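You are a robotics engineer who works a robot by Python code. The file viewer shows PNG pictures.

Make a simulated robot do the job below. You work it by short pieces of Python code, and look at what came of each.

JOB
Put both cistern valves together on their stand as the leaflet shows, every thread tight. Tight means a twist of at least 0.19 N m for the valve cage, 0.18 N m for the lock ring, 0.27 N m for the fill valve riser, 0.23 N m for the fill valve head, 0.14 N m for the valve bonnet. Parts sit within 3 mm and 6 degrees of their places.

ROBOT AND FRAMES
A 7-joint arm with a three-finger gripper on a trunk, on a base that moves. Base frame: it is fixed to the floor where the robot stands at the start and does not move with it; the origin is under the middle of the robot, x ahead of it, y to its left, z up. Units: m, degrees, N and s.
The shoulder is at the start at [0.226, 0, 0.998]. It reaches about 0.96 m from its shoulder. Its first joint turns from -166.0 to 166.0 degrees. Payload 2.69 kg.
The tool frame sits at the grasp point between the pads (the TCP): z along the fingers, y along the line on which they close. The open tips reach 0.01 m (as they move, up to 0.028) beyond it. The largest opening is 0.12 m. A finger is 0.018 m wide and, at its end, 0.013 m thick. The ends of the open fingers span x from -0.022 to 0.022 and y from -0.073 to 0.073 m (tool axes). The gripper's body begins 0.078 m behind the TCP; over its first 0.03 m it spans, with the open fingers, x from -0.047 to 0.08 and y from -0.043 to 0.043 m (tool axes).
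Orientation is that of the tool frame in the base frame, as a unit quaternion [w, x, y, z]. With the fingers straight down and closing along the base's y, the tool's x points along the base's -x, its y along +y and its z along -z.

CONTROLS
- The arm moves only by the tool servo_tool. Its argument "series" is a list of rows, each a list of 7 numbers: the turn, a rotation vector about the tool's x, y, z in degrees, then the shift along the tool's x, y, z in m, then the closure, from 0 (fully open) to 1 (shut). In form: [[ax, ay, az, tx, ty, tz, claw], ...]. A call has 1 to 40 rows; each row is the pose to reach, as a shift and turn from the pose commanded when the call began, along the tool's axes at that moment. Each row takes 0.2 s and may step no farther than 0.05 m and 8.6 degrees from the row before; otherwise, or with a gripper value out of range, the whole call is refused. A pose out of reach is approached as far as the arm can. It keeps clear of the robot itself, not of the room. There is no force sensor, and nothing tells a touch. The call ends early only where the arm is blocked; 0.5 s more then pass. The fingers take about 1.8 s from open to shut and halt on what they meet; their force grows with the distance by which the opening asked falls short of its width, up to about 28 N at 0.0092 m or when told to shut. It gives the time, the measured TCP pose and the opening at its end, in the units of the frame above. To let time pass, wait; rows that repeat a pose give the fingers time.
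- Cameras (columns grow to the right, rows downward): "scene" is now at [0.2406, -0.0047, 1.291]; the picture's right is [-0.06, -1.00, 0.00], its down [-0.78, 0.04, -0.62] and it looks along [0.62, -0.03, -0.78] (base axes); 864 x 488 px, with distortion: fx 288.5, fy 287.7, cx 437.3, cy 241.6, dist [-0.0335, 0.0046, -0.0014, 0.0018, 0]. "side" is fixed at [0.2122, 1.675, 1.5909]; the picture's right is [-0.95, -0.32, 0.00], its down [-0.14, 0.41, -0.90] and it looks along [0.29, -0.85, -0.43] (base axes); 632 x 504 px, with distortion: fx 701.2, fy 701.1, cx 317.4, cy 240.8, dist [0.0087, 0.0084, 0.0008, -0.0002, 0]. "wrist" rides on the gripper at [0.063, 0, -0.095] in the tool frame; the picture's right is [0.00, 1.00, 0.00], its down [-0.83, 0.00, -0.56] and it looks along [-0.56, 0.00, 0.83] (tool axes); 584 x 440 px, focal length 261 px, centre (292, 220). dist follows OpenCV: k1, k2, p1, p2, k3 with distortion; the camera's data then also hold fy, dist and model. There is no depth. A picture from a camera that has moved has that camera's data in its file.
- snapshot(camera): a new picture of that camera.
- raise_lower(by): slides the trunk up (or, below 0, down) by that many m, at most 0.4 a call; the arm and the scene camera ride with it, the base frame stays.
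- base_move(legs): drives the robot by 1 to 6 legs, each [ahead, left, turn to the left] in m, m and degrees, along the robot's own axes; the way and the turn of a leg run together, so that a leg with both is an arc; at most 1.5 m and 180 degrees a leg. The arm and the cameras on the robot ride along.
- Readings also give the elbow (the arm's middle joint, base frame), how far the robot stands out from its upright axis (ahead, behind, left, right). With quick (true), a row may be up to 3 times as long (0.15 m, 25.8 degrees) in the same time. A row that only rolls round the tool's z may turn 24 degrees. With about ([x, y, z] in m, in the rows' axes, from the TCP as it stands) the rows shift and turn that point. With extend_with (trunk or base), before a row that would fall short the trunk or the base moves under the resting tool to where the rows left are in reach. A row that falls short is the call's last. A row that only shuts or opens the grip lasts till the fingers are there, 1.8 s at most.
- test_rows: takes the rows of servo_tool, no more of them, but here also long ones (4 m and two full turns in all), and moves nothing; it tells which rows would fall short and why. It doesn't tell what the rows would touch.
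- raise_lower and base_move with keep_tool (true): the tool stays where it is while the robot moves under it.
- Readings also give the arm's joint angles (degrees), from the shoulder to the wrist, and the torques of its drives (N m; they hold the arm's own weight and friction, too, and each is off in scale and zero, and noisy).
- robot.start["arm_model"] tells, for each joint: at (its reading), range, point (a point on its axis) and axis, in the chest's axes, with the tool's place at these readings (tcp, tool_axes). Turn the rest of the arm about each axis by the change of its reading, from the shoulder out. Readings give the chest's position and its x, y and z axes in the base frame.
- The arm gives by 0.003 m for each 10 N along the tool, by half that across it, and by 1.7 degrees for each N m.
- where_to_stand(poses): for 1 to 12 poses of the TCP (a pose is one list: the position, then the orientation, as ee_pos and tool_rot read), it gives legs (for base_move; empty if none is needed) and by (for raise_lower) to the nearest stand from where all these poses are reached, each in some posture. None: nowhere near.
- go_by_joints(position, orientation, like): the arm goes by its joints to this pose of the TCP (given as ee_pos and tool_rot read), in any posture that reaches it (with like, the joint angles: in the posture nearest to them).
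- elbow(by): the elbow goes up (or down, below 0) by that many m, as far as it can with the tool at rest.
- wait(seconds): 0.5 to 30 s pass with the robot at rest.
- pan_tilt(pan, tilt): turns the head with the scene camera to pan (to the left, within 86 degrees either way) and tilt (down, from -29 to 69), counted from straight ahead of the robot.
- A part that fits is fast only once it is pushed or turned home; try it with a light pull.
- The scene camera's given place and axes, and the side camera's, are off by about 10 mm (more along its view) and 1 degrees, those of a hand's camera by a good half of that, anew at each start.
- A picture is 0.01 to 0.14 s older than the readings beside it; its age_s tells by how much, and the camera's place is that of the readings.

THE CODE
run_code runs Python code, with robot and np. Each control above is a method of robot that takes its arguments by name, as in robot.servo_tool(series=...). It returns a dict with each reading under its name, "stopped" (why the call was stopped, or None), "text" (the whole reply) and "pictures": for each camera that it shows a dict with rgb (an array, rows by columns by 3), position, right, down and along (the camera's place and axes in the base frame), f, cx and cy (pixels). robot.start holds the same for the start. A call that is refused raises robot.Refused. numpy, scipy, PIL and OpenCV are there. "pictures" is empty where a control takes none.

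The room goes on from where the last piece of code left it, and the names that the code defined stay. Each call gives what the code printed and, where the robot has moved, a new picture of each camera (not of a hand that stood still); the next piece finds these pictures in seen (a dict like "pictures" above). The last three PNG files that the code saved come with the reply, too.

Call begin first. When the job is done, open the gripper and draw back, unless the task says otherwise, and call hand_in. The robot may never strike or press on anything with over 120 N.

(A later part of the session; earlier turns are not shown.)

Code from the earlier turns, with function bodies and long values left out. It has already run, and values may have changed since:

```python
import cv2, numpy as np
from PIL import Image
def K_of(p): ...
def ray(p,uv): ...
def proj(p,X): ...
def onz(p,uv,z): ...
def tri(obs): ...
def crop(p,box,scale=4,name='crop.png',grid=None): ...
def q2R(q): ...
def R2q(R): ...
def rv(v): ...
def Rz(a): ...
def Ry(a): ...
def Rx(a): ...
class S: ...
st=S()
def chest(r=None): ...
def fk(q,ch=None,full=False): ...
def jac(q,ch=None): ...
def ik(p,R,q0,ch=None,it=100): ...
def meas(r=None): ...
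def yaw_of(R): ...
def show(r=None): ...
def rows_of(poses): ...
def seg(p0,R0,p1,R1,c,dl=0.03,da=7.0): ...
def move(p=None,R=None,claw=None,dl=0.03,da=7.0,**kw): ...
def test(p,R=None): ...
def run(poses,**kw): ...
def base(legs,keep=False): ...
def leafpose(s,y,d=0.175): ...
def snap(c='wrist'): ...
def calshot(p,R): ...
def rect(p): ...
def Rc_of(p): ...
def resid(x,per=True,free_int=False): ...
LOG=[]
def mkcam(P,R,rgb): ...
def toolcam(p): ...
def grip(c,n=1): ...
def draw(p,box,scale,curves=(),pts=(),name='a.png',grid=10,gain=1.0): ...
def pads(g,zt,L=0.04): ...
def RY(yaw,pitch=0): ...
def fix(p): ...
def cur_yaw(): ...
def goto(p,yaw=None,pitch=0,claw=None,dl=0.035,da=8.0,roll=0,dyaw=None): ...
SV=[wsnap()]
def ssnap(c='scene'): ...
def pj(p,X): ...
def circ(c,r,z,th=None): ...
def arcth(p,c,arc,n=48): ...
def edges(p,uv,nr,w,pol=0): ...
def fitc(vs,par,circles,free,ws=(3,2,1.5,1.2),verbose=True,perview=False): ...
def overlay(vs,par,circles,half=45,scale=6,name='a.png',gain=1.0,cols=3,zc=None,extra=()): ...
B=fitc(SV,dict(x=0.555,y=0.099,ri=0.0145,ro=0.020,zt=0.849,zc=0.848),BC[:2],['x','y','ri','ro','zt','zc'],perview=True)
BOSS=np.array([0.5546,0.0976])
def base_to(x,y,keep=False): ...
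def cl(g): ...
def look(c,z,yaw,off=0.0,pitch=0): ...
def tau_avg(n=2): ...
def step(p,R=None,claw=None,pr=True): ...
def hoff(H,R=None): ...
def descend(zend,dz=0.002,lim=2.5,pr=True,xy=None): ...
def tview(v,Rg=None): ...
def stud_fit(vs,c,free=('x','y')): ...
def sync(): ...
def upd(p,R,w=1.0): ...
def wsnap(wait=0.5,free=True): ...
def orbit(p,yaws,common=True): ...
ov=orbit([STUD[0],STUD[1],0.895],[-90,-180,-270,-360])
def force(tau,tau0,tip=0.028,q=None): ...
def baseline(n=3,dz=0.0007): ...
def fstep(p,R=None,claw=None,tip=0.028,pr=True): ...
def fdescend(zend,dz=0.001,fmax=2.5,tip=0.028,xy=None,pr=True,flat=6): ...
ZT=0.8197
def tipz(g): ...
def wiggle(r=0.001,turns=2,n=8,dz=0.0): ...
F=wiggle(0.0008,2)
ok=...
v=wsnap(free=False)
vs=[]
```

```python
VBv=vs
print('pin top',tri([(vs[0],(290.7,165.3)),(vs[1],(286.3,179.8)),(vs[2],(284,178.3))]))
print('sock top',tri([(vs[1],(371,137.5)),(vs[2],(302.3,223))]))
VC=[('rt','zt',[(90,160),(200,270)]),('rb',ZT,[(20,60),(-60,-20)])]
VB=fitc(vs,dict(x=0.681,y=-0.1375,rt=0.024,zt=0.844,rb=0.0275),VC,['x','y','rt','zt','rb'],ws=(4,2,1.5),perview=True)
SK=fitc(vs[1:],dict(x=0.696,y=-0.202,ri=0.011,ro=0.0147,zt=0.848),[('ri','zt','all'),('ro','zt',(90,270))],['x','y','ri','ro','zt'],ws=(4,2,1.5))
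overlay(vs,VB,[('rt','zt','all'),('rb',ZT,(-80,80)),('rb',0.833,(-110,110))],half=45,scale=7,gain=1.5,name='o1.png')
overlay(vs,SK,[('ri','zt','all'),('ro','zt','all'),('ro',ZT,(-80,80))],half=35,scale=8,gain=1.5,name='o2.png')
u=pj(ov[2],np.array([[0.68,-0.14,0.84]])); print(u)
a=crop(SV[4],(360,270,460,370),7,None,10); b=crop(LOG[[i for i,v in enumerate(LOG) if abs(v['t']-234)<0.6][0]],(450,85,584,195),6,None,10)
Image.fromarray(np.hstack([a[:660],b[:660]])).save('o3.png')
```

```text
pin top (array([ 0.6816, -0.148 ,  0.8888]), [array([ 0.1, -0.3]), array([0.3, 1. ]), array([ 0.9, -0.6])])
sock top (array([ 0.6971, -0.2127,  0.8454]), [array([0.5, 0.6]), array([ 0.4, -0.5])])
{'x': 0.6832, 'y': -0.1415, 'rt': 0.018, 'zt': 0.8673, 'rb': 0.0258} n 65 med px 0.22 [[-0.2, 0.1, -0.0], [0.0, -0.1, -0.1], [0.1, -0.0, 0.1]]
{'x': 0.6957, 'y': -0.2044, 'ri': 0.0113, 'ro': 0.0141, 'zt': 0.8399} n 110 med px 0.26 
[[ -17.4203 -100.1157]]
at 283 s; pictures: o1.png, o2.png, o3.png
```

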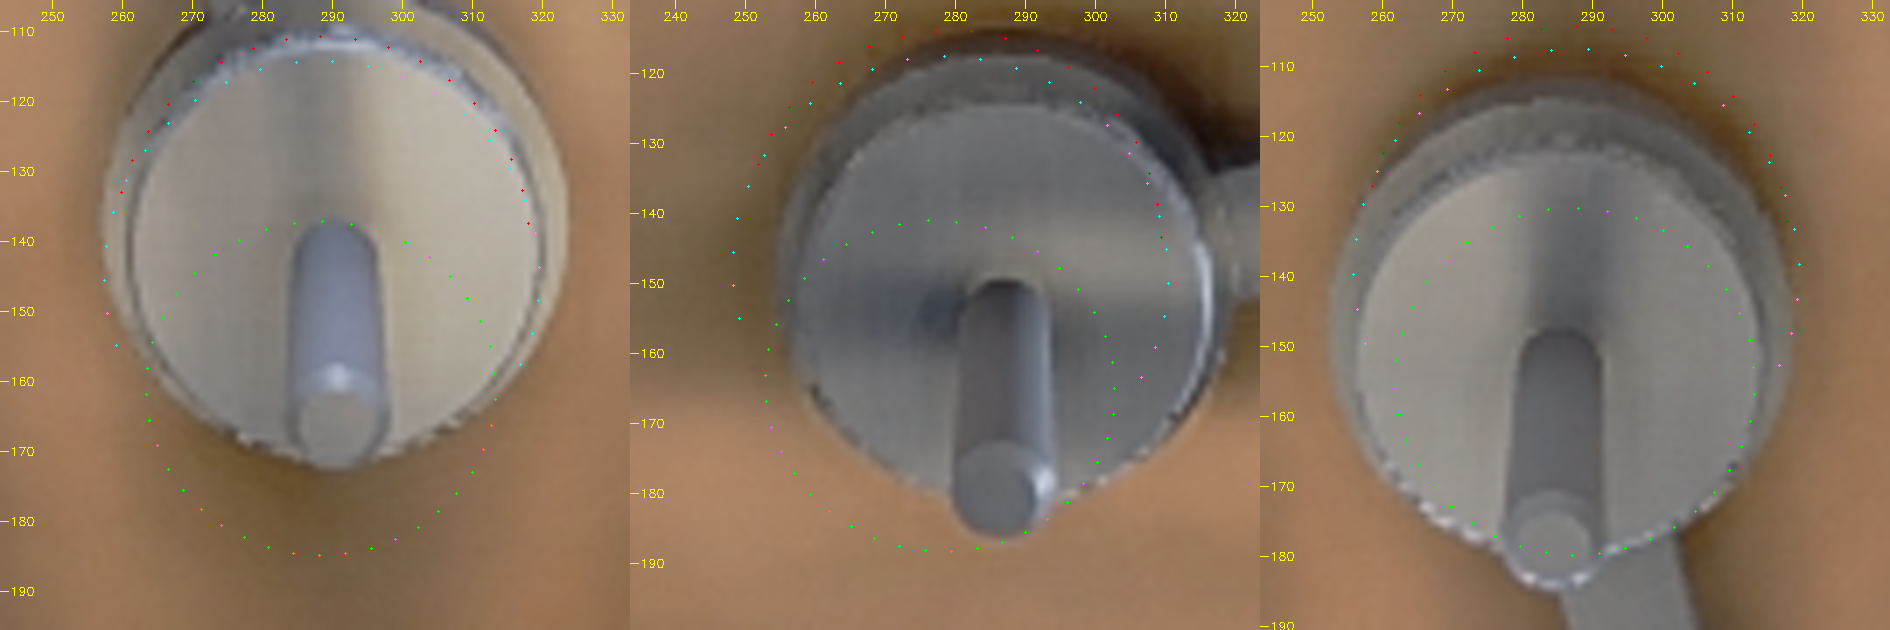

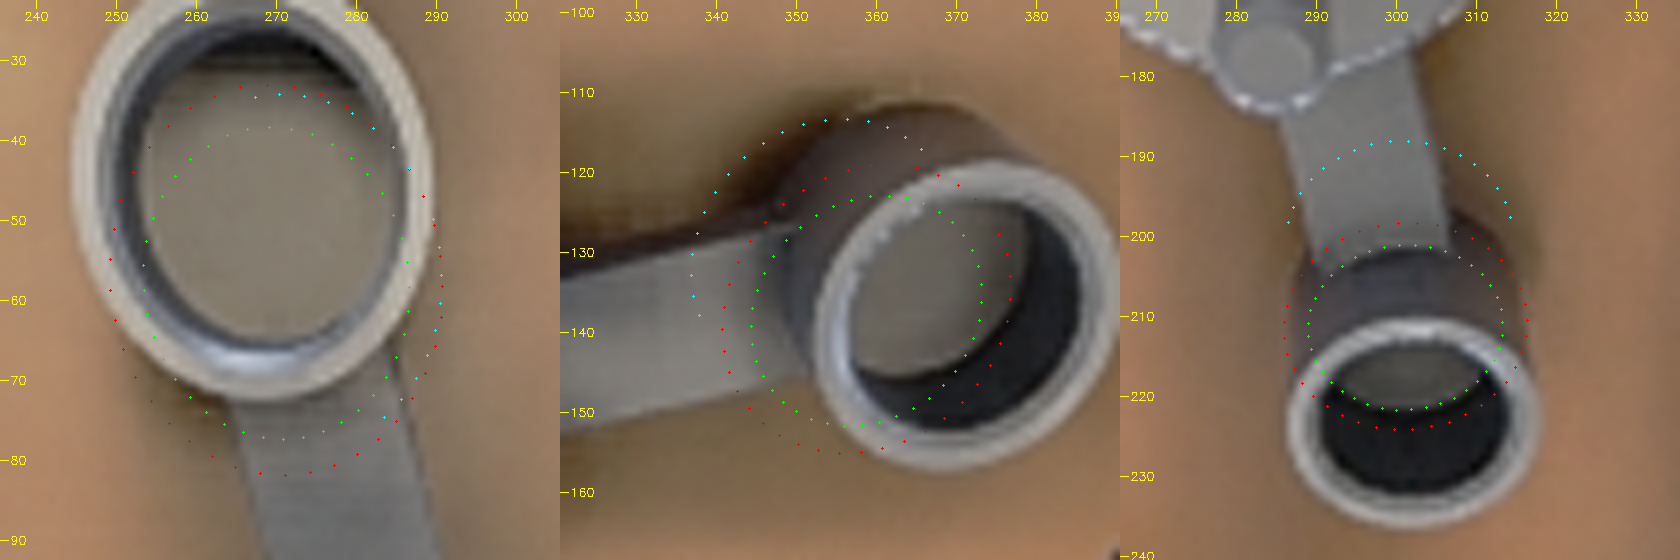

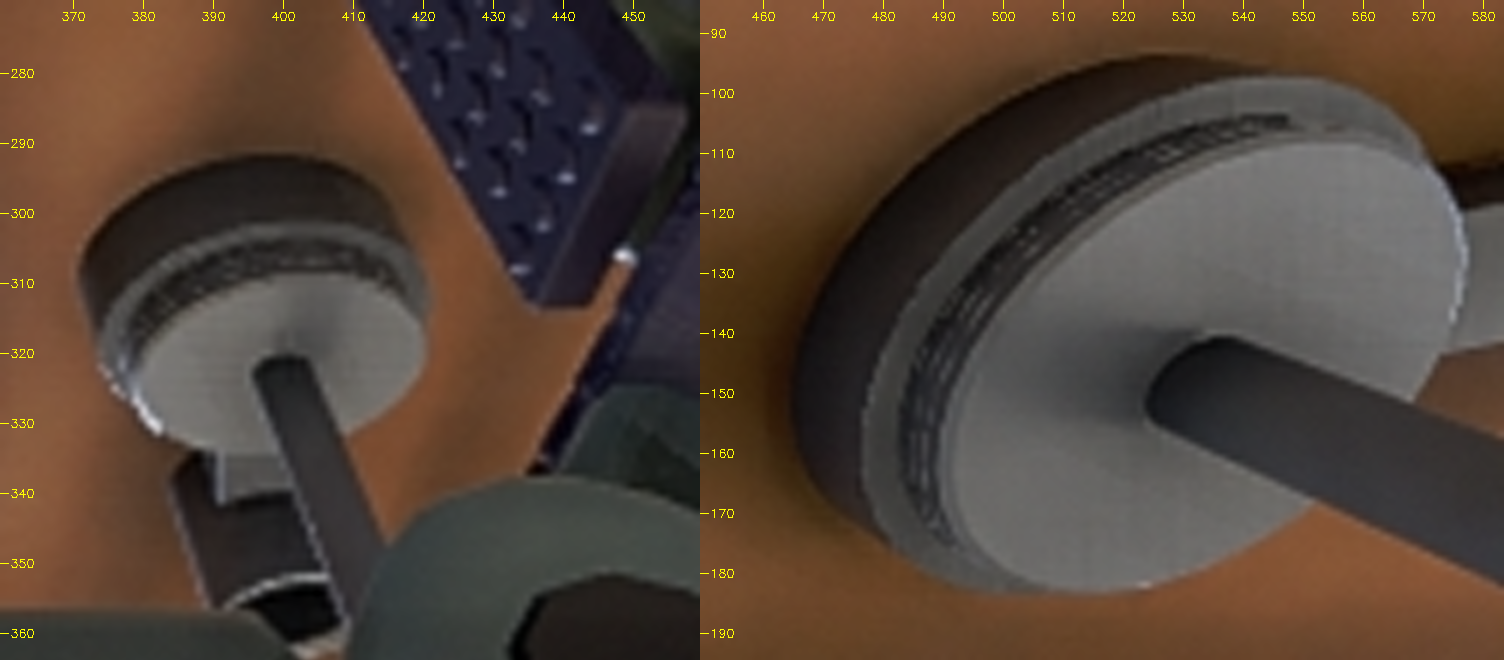

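```python
vside=LOG[[i for i,v in enumerate(LOG) if abs(v['t']-234)<0.6][0]]
VC=[('rt','zt',[(120,160),(200,240)]),('rb',ZT,[(20,50),(-50,-20)]),('rb','zs',[(75,100),(-100,-75)]),('rp','zp',(100,260))]
VB=fitc(vs+[vside,SV[4]],dict(x=0.6816,y=-0.148,rt=0.0238,zt=0.843,rb=0.0275,zs=0.834,rp=0.0045,zp=0.887),VC,['x','y','rt','zt','rb','zs','rp','zp'],ws=(3,2,1.5),perview=True)
SK=fitc(vs,dict(x=0.6971,y=-0.2127,ri=0.011,ro=0.0147,zt=0.8454),[('ro','zt',(90,270))],['x','y','ro','zt'],ws=(3,2,1.5),perview=True)
overlay(vs+[vside],VB,[('rt','zt','all'),('rb',ZT,(-80,80)),('rb','zs',(-110,110)),('rp','zp','all')],half=50,scale=5,gain=1.5,name='o1.png',cols=4,zc=0.845)
overlay(vs,SK,[('ri','zt','all'),('ro','zt','all'),('ro',ZT,(-80,80))],half=35,scale=8,gain=1.5,name='o2.png')
dv=np.array([SK['x']-VB['x'],SK['y']-VB['y']]); print(np.linalg.norm(dv),np.degrees(np.arctan2(dv[1],dv[0])))
```

```text
{'x': 0.6815, 'y': -0.1472, 'rt': 0.0243, 'zt': 0.8404, 'rb': 0.0274, 'zs': 0.8331, 'rp': 0.0044, 'zp': 0.888} n 227 med px 0.20 [[-0.1, 0.3, 0.3], [0.1, -0.4, -0.0], [-0.1, -1.0, -0.2], [0.6, -0.0, -0.3], [-0.1, 0.4, -1.2]]
{'x': 0.6967, 'y': -0.2113, 'ri': 0.011, 'ro': 0.0143, 'zt': 0.8497} n 84 med px 0.05 [[0.0, 0.1, -0.0], [1.2, -0.1, -0.0], [-0.2, -0.0, 0.0]]
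0.06583870463045681 -76.65513440130154
at 283 s; pictures: o1.png, o2.png
```

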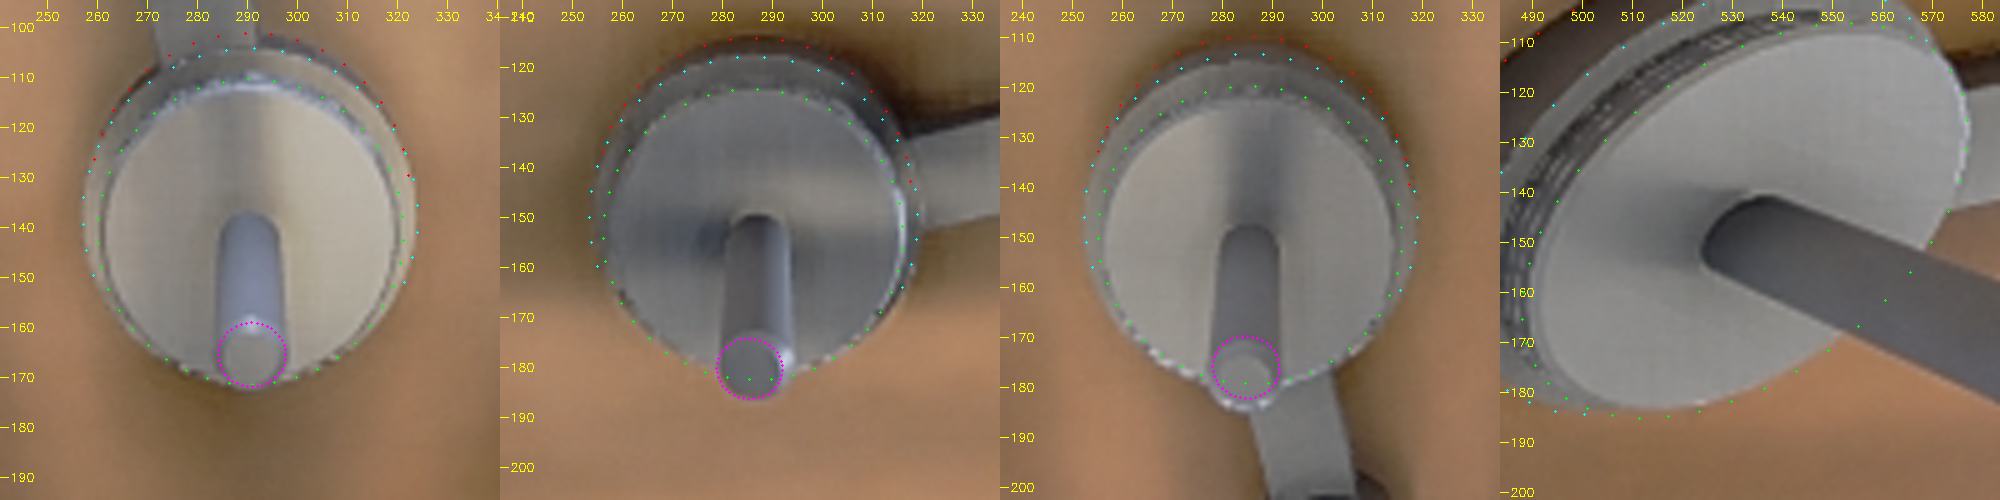

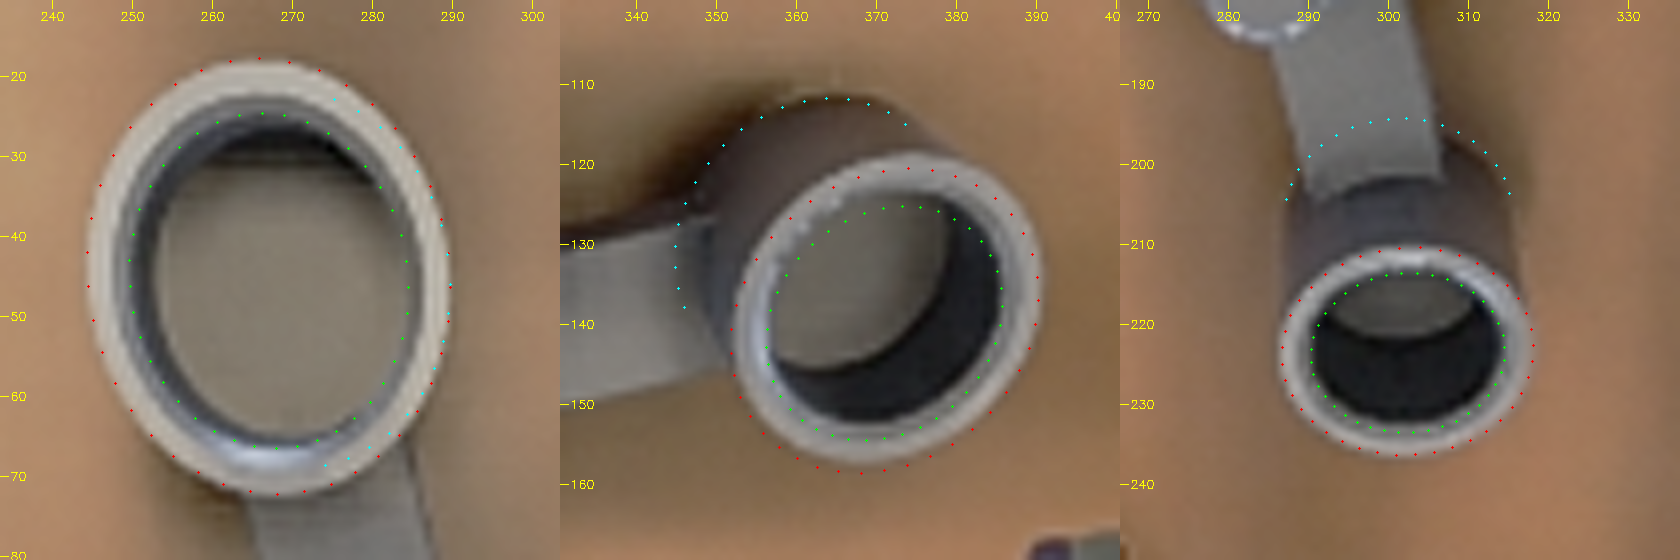

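```python
c=np.array([VB['x'],VB['y']]); yg=103.3
goto([c[0],c[1],0.94],dyaw=yg-270,claw=cl(0.072))
move([c[0],c[1],0.875],dl=0.015); v=wsnap()
VCn=[('rt','zt',[(120,160),(200,240)]),('rb',ZT,[(25,55),(-55,-25)]),('rb','zs',[(70,100),(-100,-70)])]
V2_=fitc([v],VB,VCn,['x','y'],ws=(3,2,1.5))
assert np.hypot(V2_['x']-c[0],V2_['y']-c[1])<0.003
c=(c+[V2_['x'],V2_['y']])/2
move([c[0],c[1],ZT+0.003+tipz(0.055)],dl=0.006); grip(1.0); vg=wsnap(); zg=vg['tcp'][0][2]; print(zg,vg['gap'])
move([c[0],c[1],0.90],dl=0.01); v=wsnap(); show()
Hp=dict(VB,x=0,y=0,zt=VB['zt']-zg,zs=VB['zs']-zg,zp=VB['zp']-zg,zb=ZT-zg)
HV=[('rt','zt',[(130,160),(200,230)]),('rb','zb',[(25,55),(-55,-25)]),('rb','zs',[(55,70),(-70,-55)])]
H=fitc([tview(v)],Hp,HV,['x','y'],ws=(3,2,1.5))
HS=fitc([tview(v)],dict(SK,x=-0.0655,y=0,zt=SK['zt']-zg),[('ro','zt','all')],['x','y'],ws=(4,2,1.5))
draw(tview(v),(190,0,390,300),4,[circ((H['x'],H['y']),H[r],H[z]) for r,z in [('rt','zt'),('rb','zb'),('rp','zp')]]+[circ((HS['x'],HS['y']),HS['ro'],HS['zt'])],name='o1.png',gain=1.5);
```

```text
{'x': 0.6815, 'y': -0.1484, 'rt': 0.0243, 'zt': 0.8404, 'rb': 0.0274, 'zs': 0.8331, 'rp': 0.0044, 'zp': 0.888} n 31 med px 0.14 
0.8506916912510301 0.0543
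t 293.8 pos [ 0.6808 -0.148   0.8994] yaw 103.3 z [ 0.003  0.    -1.   ] gap 0.0543 q [-77.9, 98.7, 79.3, 116.7, 77.4, 95.4, 36.3] stop None
{'x': -0.0017, 'y': 0.0003, 'rt': 0.0243, 'zt': np.float64(-0.0103), 'rb': 0.0274, 'zs': np.float64(-0.0176), 'rp': 0.0044, 'zp': np.float64(0.0373), 'zb': np.float64(-0.031)} n 26 med px 0.28 
{'x': -0.0656, 'y': 0.0006, 'ri': 0.011, 'ro': 0.0143, 'zt': np.float64(-0.001)} n 26 med px 0.47
at 294 s; pictures: scene, wrist, side, o1.png
```

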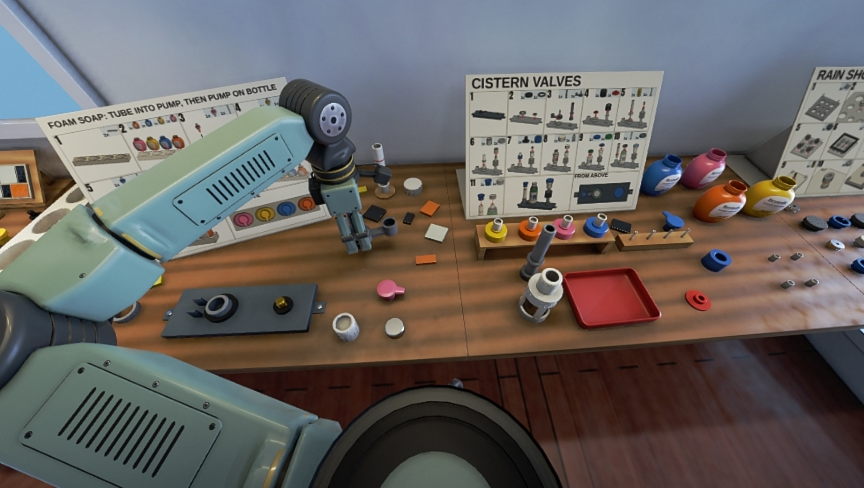

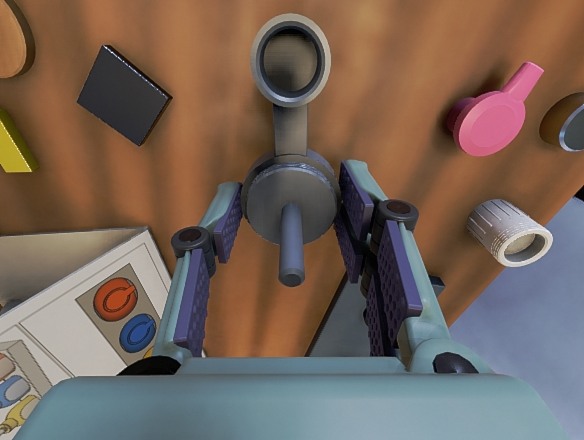

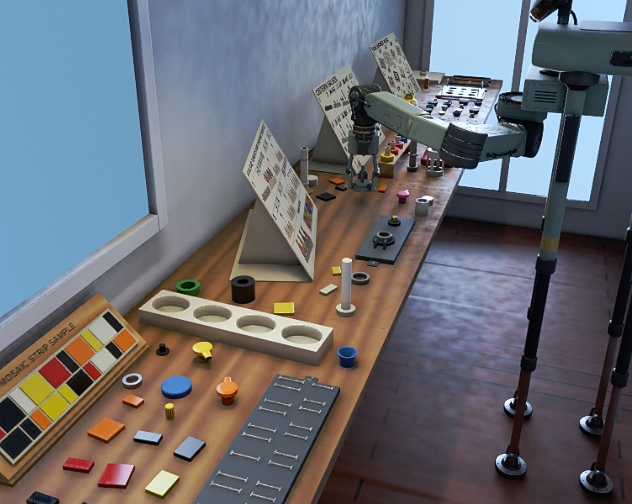

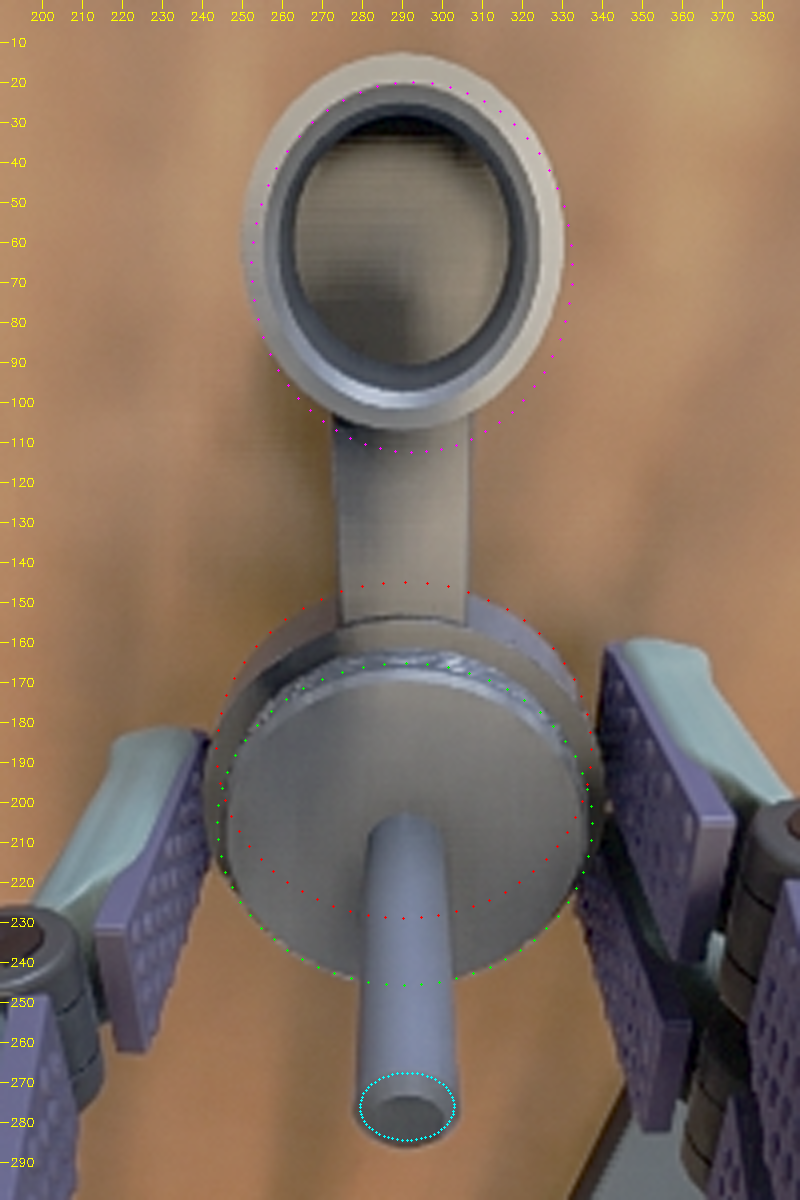

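```python
HS=fitc([tview(v)],dict(HS,x=-0.0676,y=0.0),[('ro','zt','all')],['x','y'],ws=(3,2,1.5))
ang=np.degrees(np.arctan2(HS['y']-H['y'],-(HS['x']-H['x']))); print('arm angle in hand',ang)
move([c[0],c[1],0.94]); goto([0.60,0.0,0.94],dyaw=270-yg)
va=look(BOSS+[0,0.05],0.905,-90)
vb=look(BOSS+[0,-0.0],0.96,-90)
B1=fitc([va],dict(B,zt=0.8538),[('ri','zt','all')],['x','y'],ws=(3,2,1.5))
overlay([va,vb],B1,[('ri','zt','all')],half=50,scale=7,gain=1.5,name='o1.png');
```

```text
{'x': -0.0675, 'y': -0.0003, 'ri': 0.011, 'ro': 0.0143, 'zt': np.float64(-0.001)} n 48 med px 0.24 
arm angle in hand -0.558532434014464
{'x': 0.5553, 'y': 0.0973, 'ri': 0.0137, 'ro': 0.0195, 'zt': 0.8538, 'zc': 0.8518} n 17 med px 0.10
at 303 s; pictures: scene, wrist, side, o1.png
```

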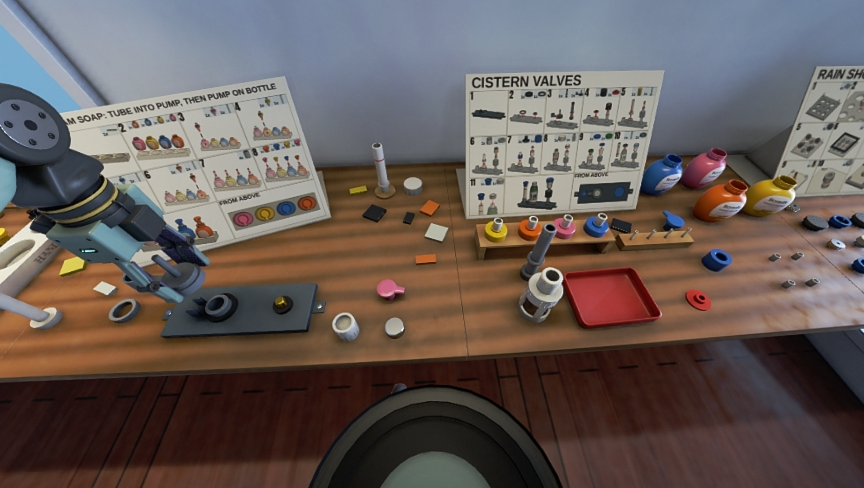

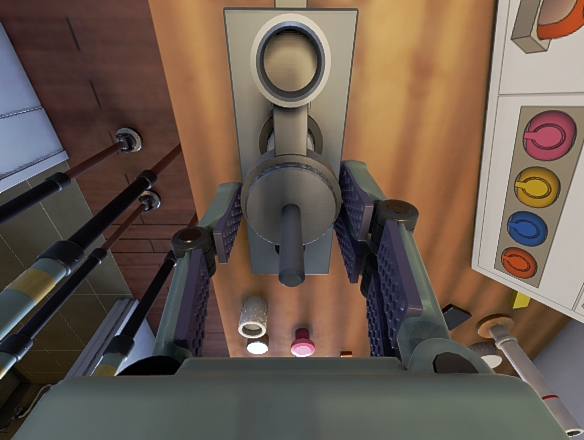

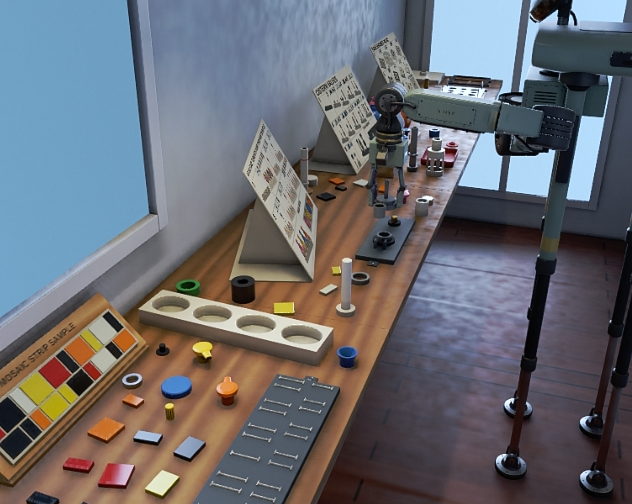

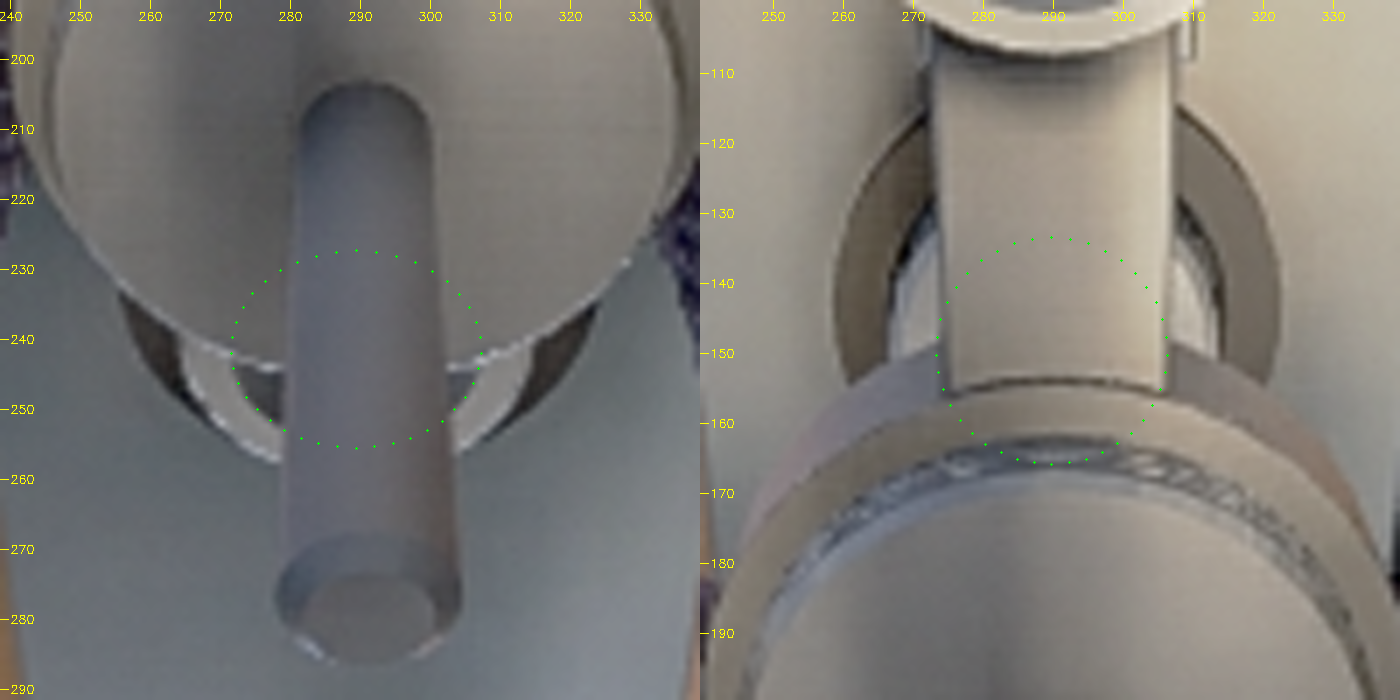

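```python
BOSS=np.array([0.5552,0.0975]); STUD=np.array([0.5551,-0.0174])
def insert(zend,dz=0.001,fmax=2.5,tip=0.028,r=0.0009,tries=3,pr=True):
    """guarded descent; on a catch, spiral under light load; returns True when zend is reached without a catch"""
    for k in range(tries+1):
        if fdescend(zend,dz,fmax,tip,pr=pr): return True
        if k==tries: return False
        z0=st.r['ee_pos'][2]
        F=wiggle(r,2)
        if F[2]>fmax*0.7:
            F=wiggle(r*1.6,2)
            if F[2]>fmax*0.7: return False
    return False
H['y']=0.0001
t=BOSS-hoff(H); move([t[0],t[1],0.889],dl=0.015); wsnap(); move([t[0],t[1],0.889]); v=wsnap()
print('held',v['tcp'][0][:2]+hoff(H,v['tcp'][1]))
baseline(); ok=insert(0.874); print(ok)
v=wsnap(free=False); draw(v,(190,0,390,300),4,name='o1.png',gain=1.5);
```

```text
held [0.5552 0.0975]
cmd [0.5551 0.0958 0.8879] z 0.8877 d [-1.1  1.1 -0.2] F [-0.3 -0.   0.3] rot [-0.1  0.   0. ] gap 0.0543 t7 0.09
cmd [0.5551 0.0958 0.8869] z 0.8859 d [-1.2  1.  -1. ] F [-0.3  0.   0.1] rot [-0.1  0.   0. ] gap 0.0543 t7 0.07
cmd [0.5551 0.0958 0.8859] z 0.8848 d [-1.   1.1 -1.1] F [-0.3  0.1  0.7] rot [-0.1  0.   0. ] gap 0.0543 t7 0.06
cmd [0.5551 0.0958 0.8849] z 0.8848 d [-1.   1.1 -0.1] F [-0.1 -0.1  0.7] rot [0.  0.1 0. ] gap 0.0543 t7 0.06
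cmd [0.5551 0.0958 0.8839] z 0.8837 d [-1.5 -0.1 -0.2] F [-0.3 -0.   0.1] rot [-0.1  0.   0. ] gap 0.0543 t7 0.07
cmd [0.5551 0.0958 0.8829] z 0.8832 d [-0.9 -0.8  0.3] F [0.2 0.3 0.5] rot [0.  0.1 0. ] gap 0.0543 t7 0.11
cmd [0.5551 0.0958 0.8819] z 0.8826 d [-0.7  0.4  0.7] F [-0.2 -0.1  0.4] rot [0.  0.1 0. ] gap 0.0543 t7 0.1
cmd [0.5551 0.0958 0.8809] z 0.8808 d [-1.   1.6 -0.1] F [-0.1  0.1  0.3] rot [0.  0.1 0. ] gap 0.0543 t7 0.09
cmd [0.5551 0.0958 0.8799] z 0.8807 d [-0.9  1.5  0.8] F [-0.1 -0.3  1.1] rot [0.  0.1 0. ] gap 0.0543 t7 0.08
cmd [0.5551 0.0958 0.8789] z 0.8791 d [-1.1 -0.3  0.2] F [-0.2  0.   0.1] rot [ 0.   0.1 -0.1] gap 0.0543 t7 0.05
cmd [0.5551 0.0958 0.8779] z 0.8788 d [0.2 0.4 0.9] F [-0.1  0.   0.3] rot [0.  0.1 0. ] gap 0.0543 t7 0.08
cmd [0.5551 0.0958 0.8769] z 0.8762 d [-0.4  0.3 -0.7] F [ 0.1  0.1 -0.2] rot [0.  0.1 0. ] gap 0.0543 t7 0.09
cmd [0.5551 0.0958 0.8759] z 0.8759 d [-0.6  1.9 -0. ] F [-0.3 -0.  -0.2] rot [-0.1  0.   0. ] gap 0.0543 t7 0.11
cmd [0.5551 0.0958 0.8749] z 0.8759 d [-0.5  1.8  1. ] F [ 0.3 -0.1 -0.3] rot [0.  0.1 0. ] gap 0.0543 t7 0.09
cmd [0.5551 0.0958 0.874 ] z 0.8747 d [-0.4  1.   0.7] F [-0.1 -0.1  0.7] rot [-0.1  0.   0. ] gap 0.0543 t7 0.03
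True
at 316 s; pictures: scene, wrist, side, o1.png
```

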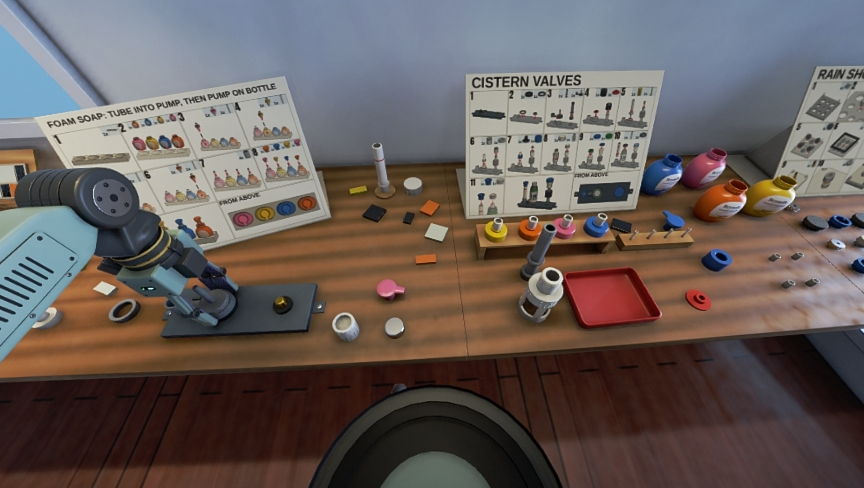

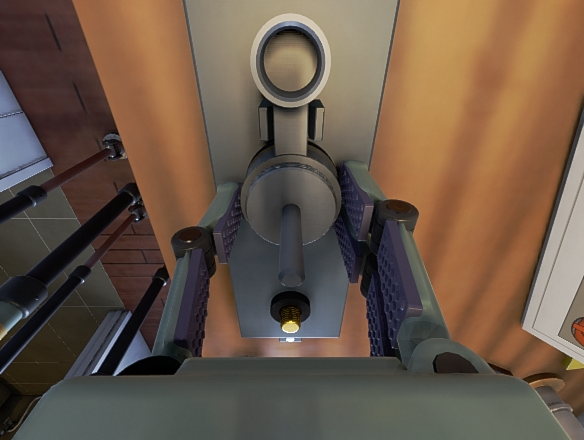

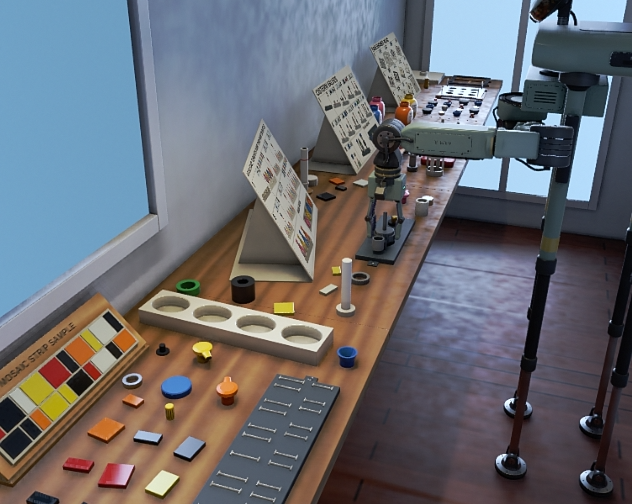

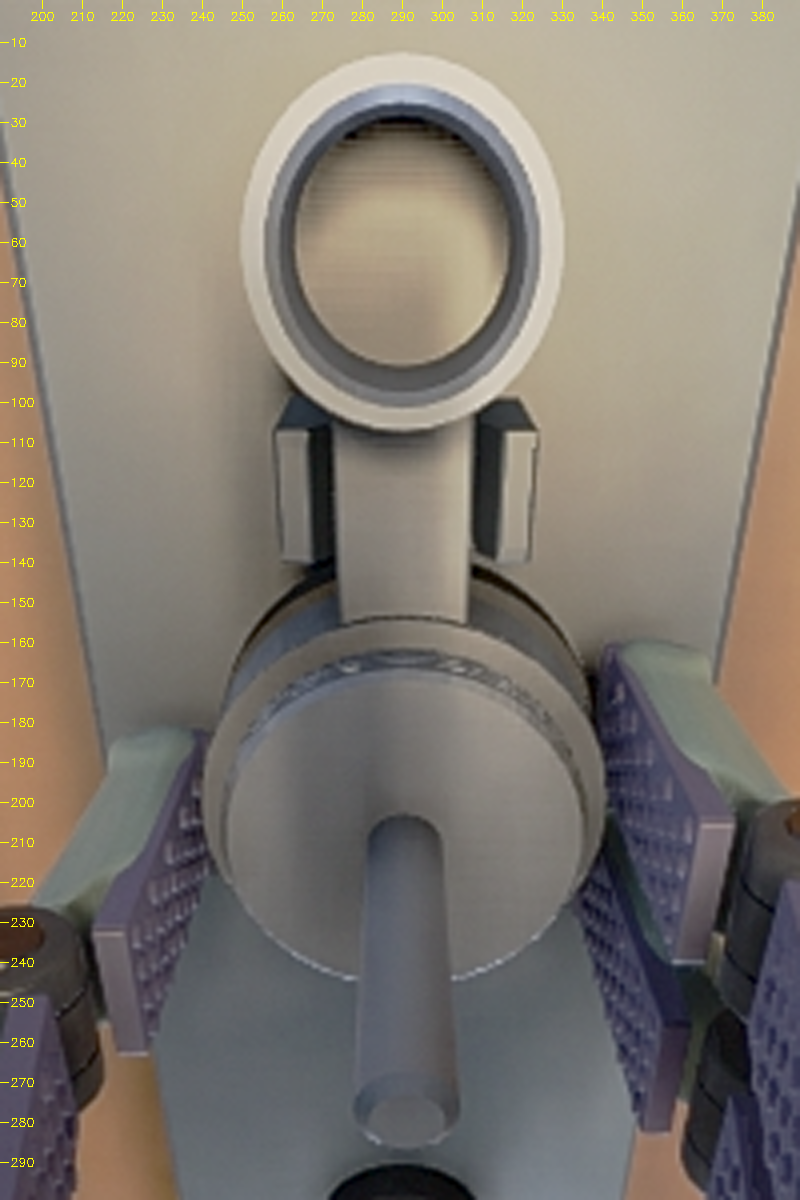

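```python
fdescend(0.862,dz=0.001,fmax=20,flat=10)
zs=st.r['ee_pos'][2]; print('seat z',zs)
move([st.p[0],st.p[1],zs],dl=0.003)
for k in range(1,5):
    F,d=fstep([st.p[0],st.p[1],zs+0.001*k])
    if F[2]<-5: break
```

```text
cmd [0.5551 0.0958 0.873 ] z 0.8747 d [-0.8  0.9  1.7] F [ 1.6  0.1 -0.5] rot [ 0.  -0.  -0.1] gap 0.0543 t7 0.08
cmd [0.5551 0.0958 0.872 ] z 0.8726 d [-0.6 -0.2  0.6] F [0.6 0.  0.9] rot [ 0.1  0.  -0.1] gap 0.0543 t7 0.09
cmd [0.5551 0.0958 0.871 ] z 0.8717 d [-0.4 -0.   0.7] F [0.5 1.4 2.6] rot [ 0.  -0.  -0.1] gap 0.0543 t7 0.09
cmd [0.5551 0.0958 0.87  ] z 0.8717 d [-0.5 -0.   1.7] F [2.8 0.9 4. ] rot [ 0.  -0.  -0.1] gap 0.0543 t7 0.1
cmd [0.5551 0.0958 0.869 ] z 0.8717 d [-0.5 -0.   2.7] F [3.6 2.8 4.9] rot [ 0.2 -0.  -0.1] gap 0.0543 t7 0.03
cmd [0.5551 0.0958 0.868 ] z 0.8717 d [-0.5 -0.   3.7] F [2.7 2.6 6.7] rot [ 0.2 -0.  -0.1] gap 0.0543 t7 0.04
cmd [0.5551 0.0958 0.867 ] z 0.8717 d [-0.5 -0.   4.7] F [3.4 3.3 5.5] rot [ 0.2 -0.  -0.1] gap 0.0543 t7 0.06
cmd [0.5551 0.0958 0.866 ] z 0.8717 d [-0.5 -0.   5.7] F [ 2.2  2.9 10.7] rot [ 0.2 -0.  -0.1] gap 0.0543 t7 0.05
cmd [0.5551 0.0958 0.865 ] z 0.8717 d [-0.5 -0.1  6.7] F [ 1.8  2.8 11.8] rot [ 0.3 -0.1 -0.1] gap 0.0543 t7 0.07
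cmd [0.5551 0.0958 0.864 ] z 0.8716 d [-0.5 -0.1  7.6] F [ 2.7  3.1 11.1] rot [ 0.3 -0.1 -0.1] gap 0.0543 t7 0.05
cmd [0.5551 0.0958 0.863 ] z 0.8716 d [-0.5 -0.1  8.6] F [ 1.6  2.9 13.2] rot [ 0.3 -0.1 -0.1] gap 0.0543 t7 0.05
cmd [0.5551 0.0958 0.862 ] z 0.8714 d [-0.6 -0.1  9.4] F [ 1.8  2.9 14.9] rot [ 0.3 -0.4  0. ] gap 0.0543 t7 0.12
seat z 0.8714
cmd [0.5551 0.0958 0.8724] z 0.8713 d [-0.5 -0.  -1.1] F [ 2.4  3.2 -1.5] rot [ 0.3 -0.3  0. ] gap 0.0543 t7 0.07
cmd [0.5551 0.0958 0.8734] z 0.8713 d [-0.6 -0.  -2.1] F [ 5.2  4.1 -3.2] rot [ 0.2 -0.4  0. ] gap 0.0543 t7 0.11
cmd [0.5551 0.0958 0.8744] z 0.8713 d [-0.6 -0.  -3.1] F [ 5.   4.  -5.1] rot [ 0.2 -0.4  0. ] gap 0.0543 t7 0.12
at 322 s; pictures: scene, wrist, side
```

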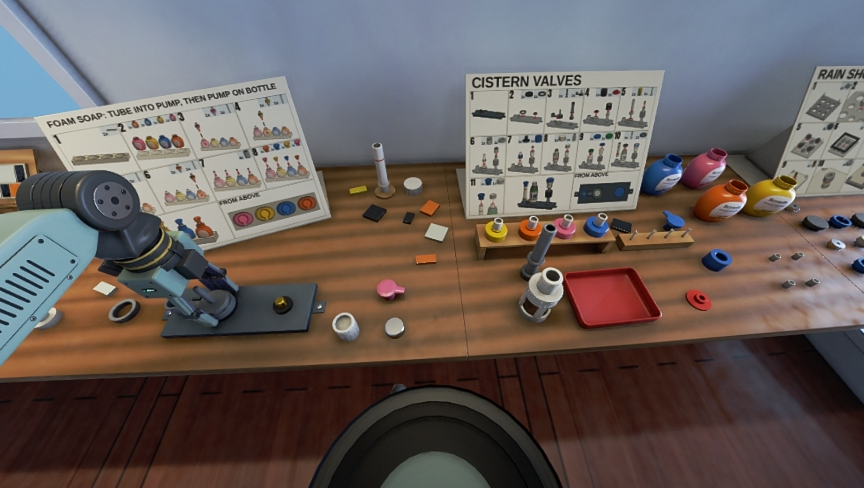

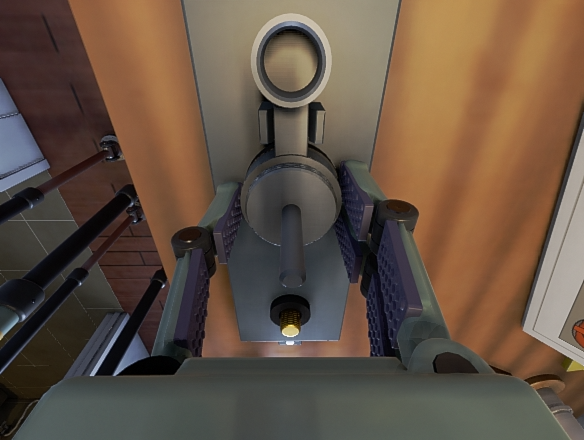

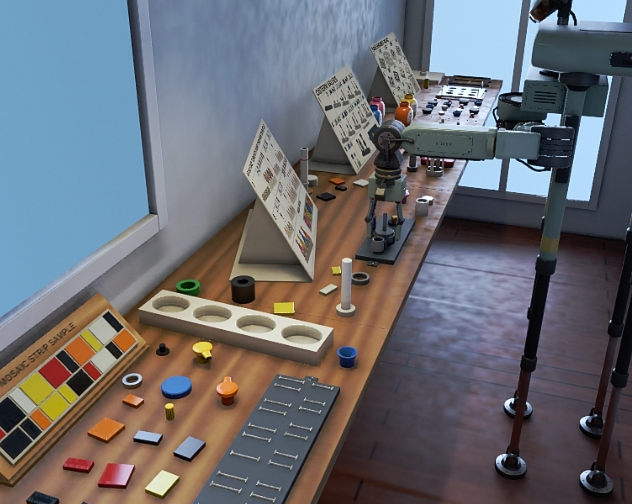

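```python
move([st.p[0],st.p[1],zs]); grip(cl(0.075)); move([st.p[0],st.p[1],0.95],dl=0.015)
PV=[wsnap()]
goto([BOSS[0],BOSS[1],0.95],dyaw=-90); PV.append(wsnap())
goto([BOSS[0],BOSS[1],0.95],dyaw=-90); PV.append(wsnap())
dzb=zs-zg
VB2=fitc(PV,dict(VB,x=BOSS[0],y=BOSS[1],zt=VB['zt']+dzb,zs=VB['zs']+dzb,zp=VB['zp']+dzb),[('rt','zt',[(120,160),(200,240)]),('rb','zs',[(75,100),(-100,-75)]),('rp','zp',(100,260))],['x','y','zt','zp'],ws=(3,2,1.5),perview=True)
overlay(PV,VB2,[('rt','zt','all'),('rb','zs',(-110,110)),('rp','zp','all')],half=55,scale=5,gain=1.5,name='o1.png',zc=0.875)
goto([0.56,-0.1,1.04],45); goto([0.60,-0.40,1.04],0,claw=cl(0.06))
RV=[]
for yaw,p in [(0,[0.605,-0.48,1.02]),(90,[0.595,-0.48,1.02]),(180,[0.585,-0.48,1.02])]:
    goto(p,yaw); RV.append(wsnap()); show()
Image.fromarray(np.hstack([crop(v,(180,20,400,260),3,None,20) for v in RV])).save('o2.png')
```

```text
{'x': 0.556, 'y': 0.0974, 'rt': 0.0243, 'zt': 0.8617, 'rb': 0.0274, 'zs': np.float64(0.8538), 'rp': 0.0044, 'zp': 0.9106} n 132 med px 0.15 [[0.2, -0.1, 0.1], [0.0, 0.3, 0.1], [-0.3, -0.1, -0.0]]
t 338.2 pos [ 0.6061 -0.4812  1.0183] yaw 0.0 z [-0.002  0.    -1.   ] gap 0.0603 q [-33.5, 112.5, 67.5, 115.3, 59.7, 99.1, 91.0] stop None
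t 341.5 pos [ 0.5953 -0.478   1.0204] yaw 90.2 z [ 0.001 -0.001 -1.   ] gap 0.0603 q [-34.6, 113.5, 66.6, 116.8, 58.2, 98.3, 0.3] stop None
t 344.8 pos [ 0.5849 -0.4791  1.0184] yaw -179.9 z [ 0.002  0.    -1.   ] gap 0.0603 q [-35.1, 114.6, 66.4, 118.4, 57.2, 97.0, -90.7] stop None
at 345 s; pictures: scene, wrist, side, o1.png, o2.png
```

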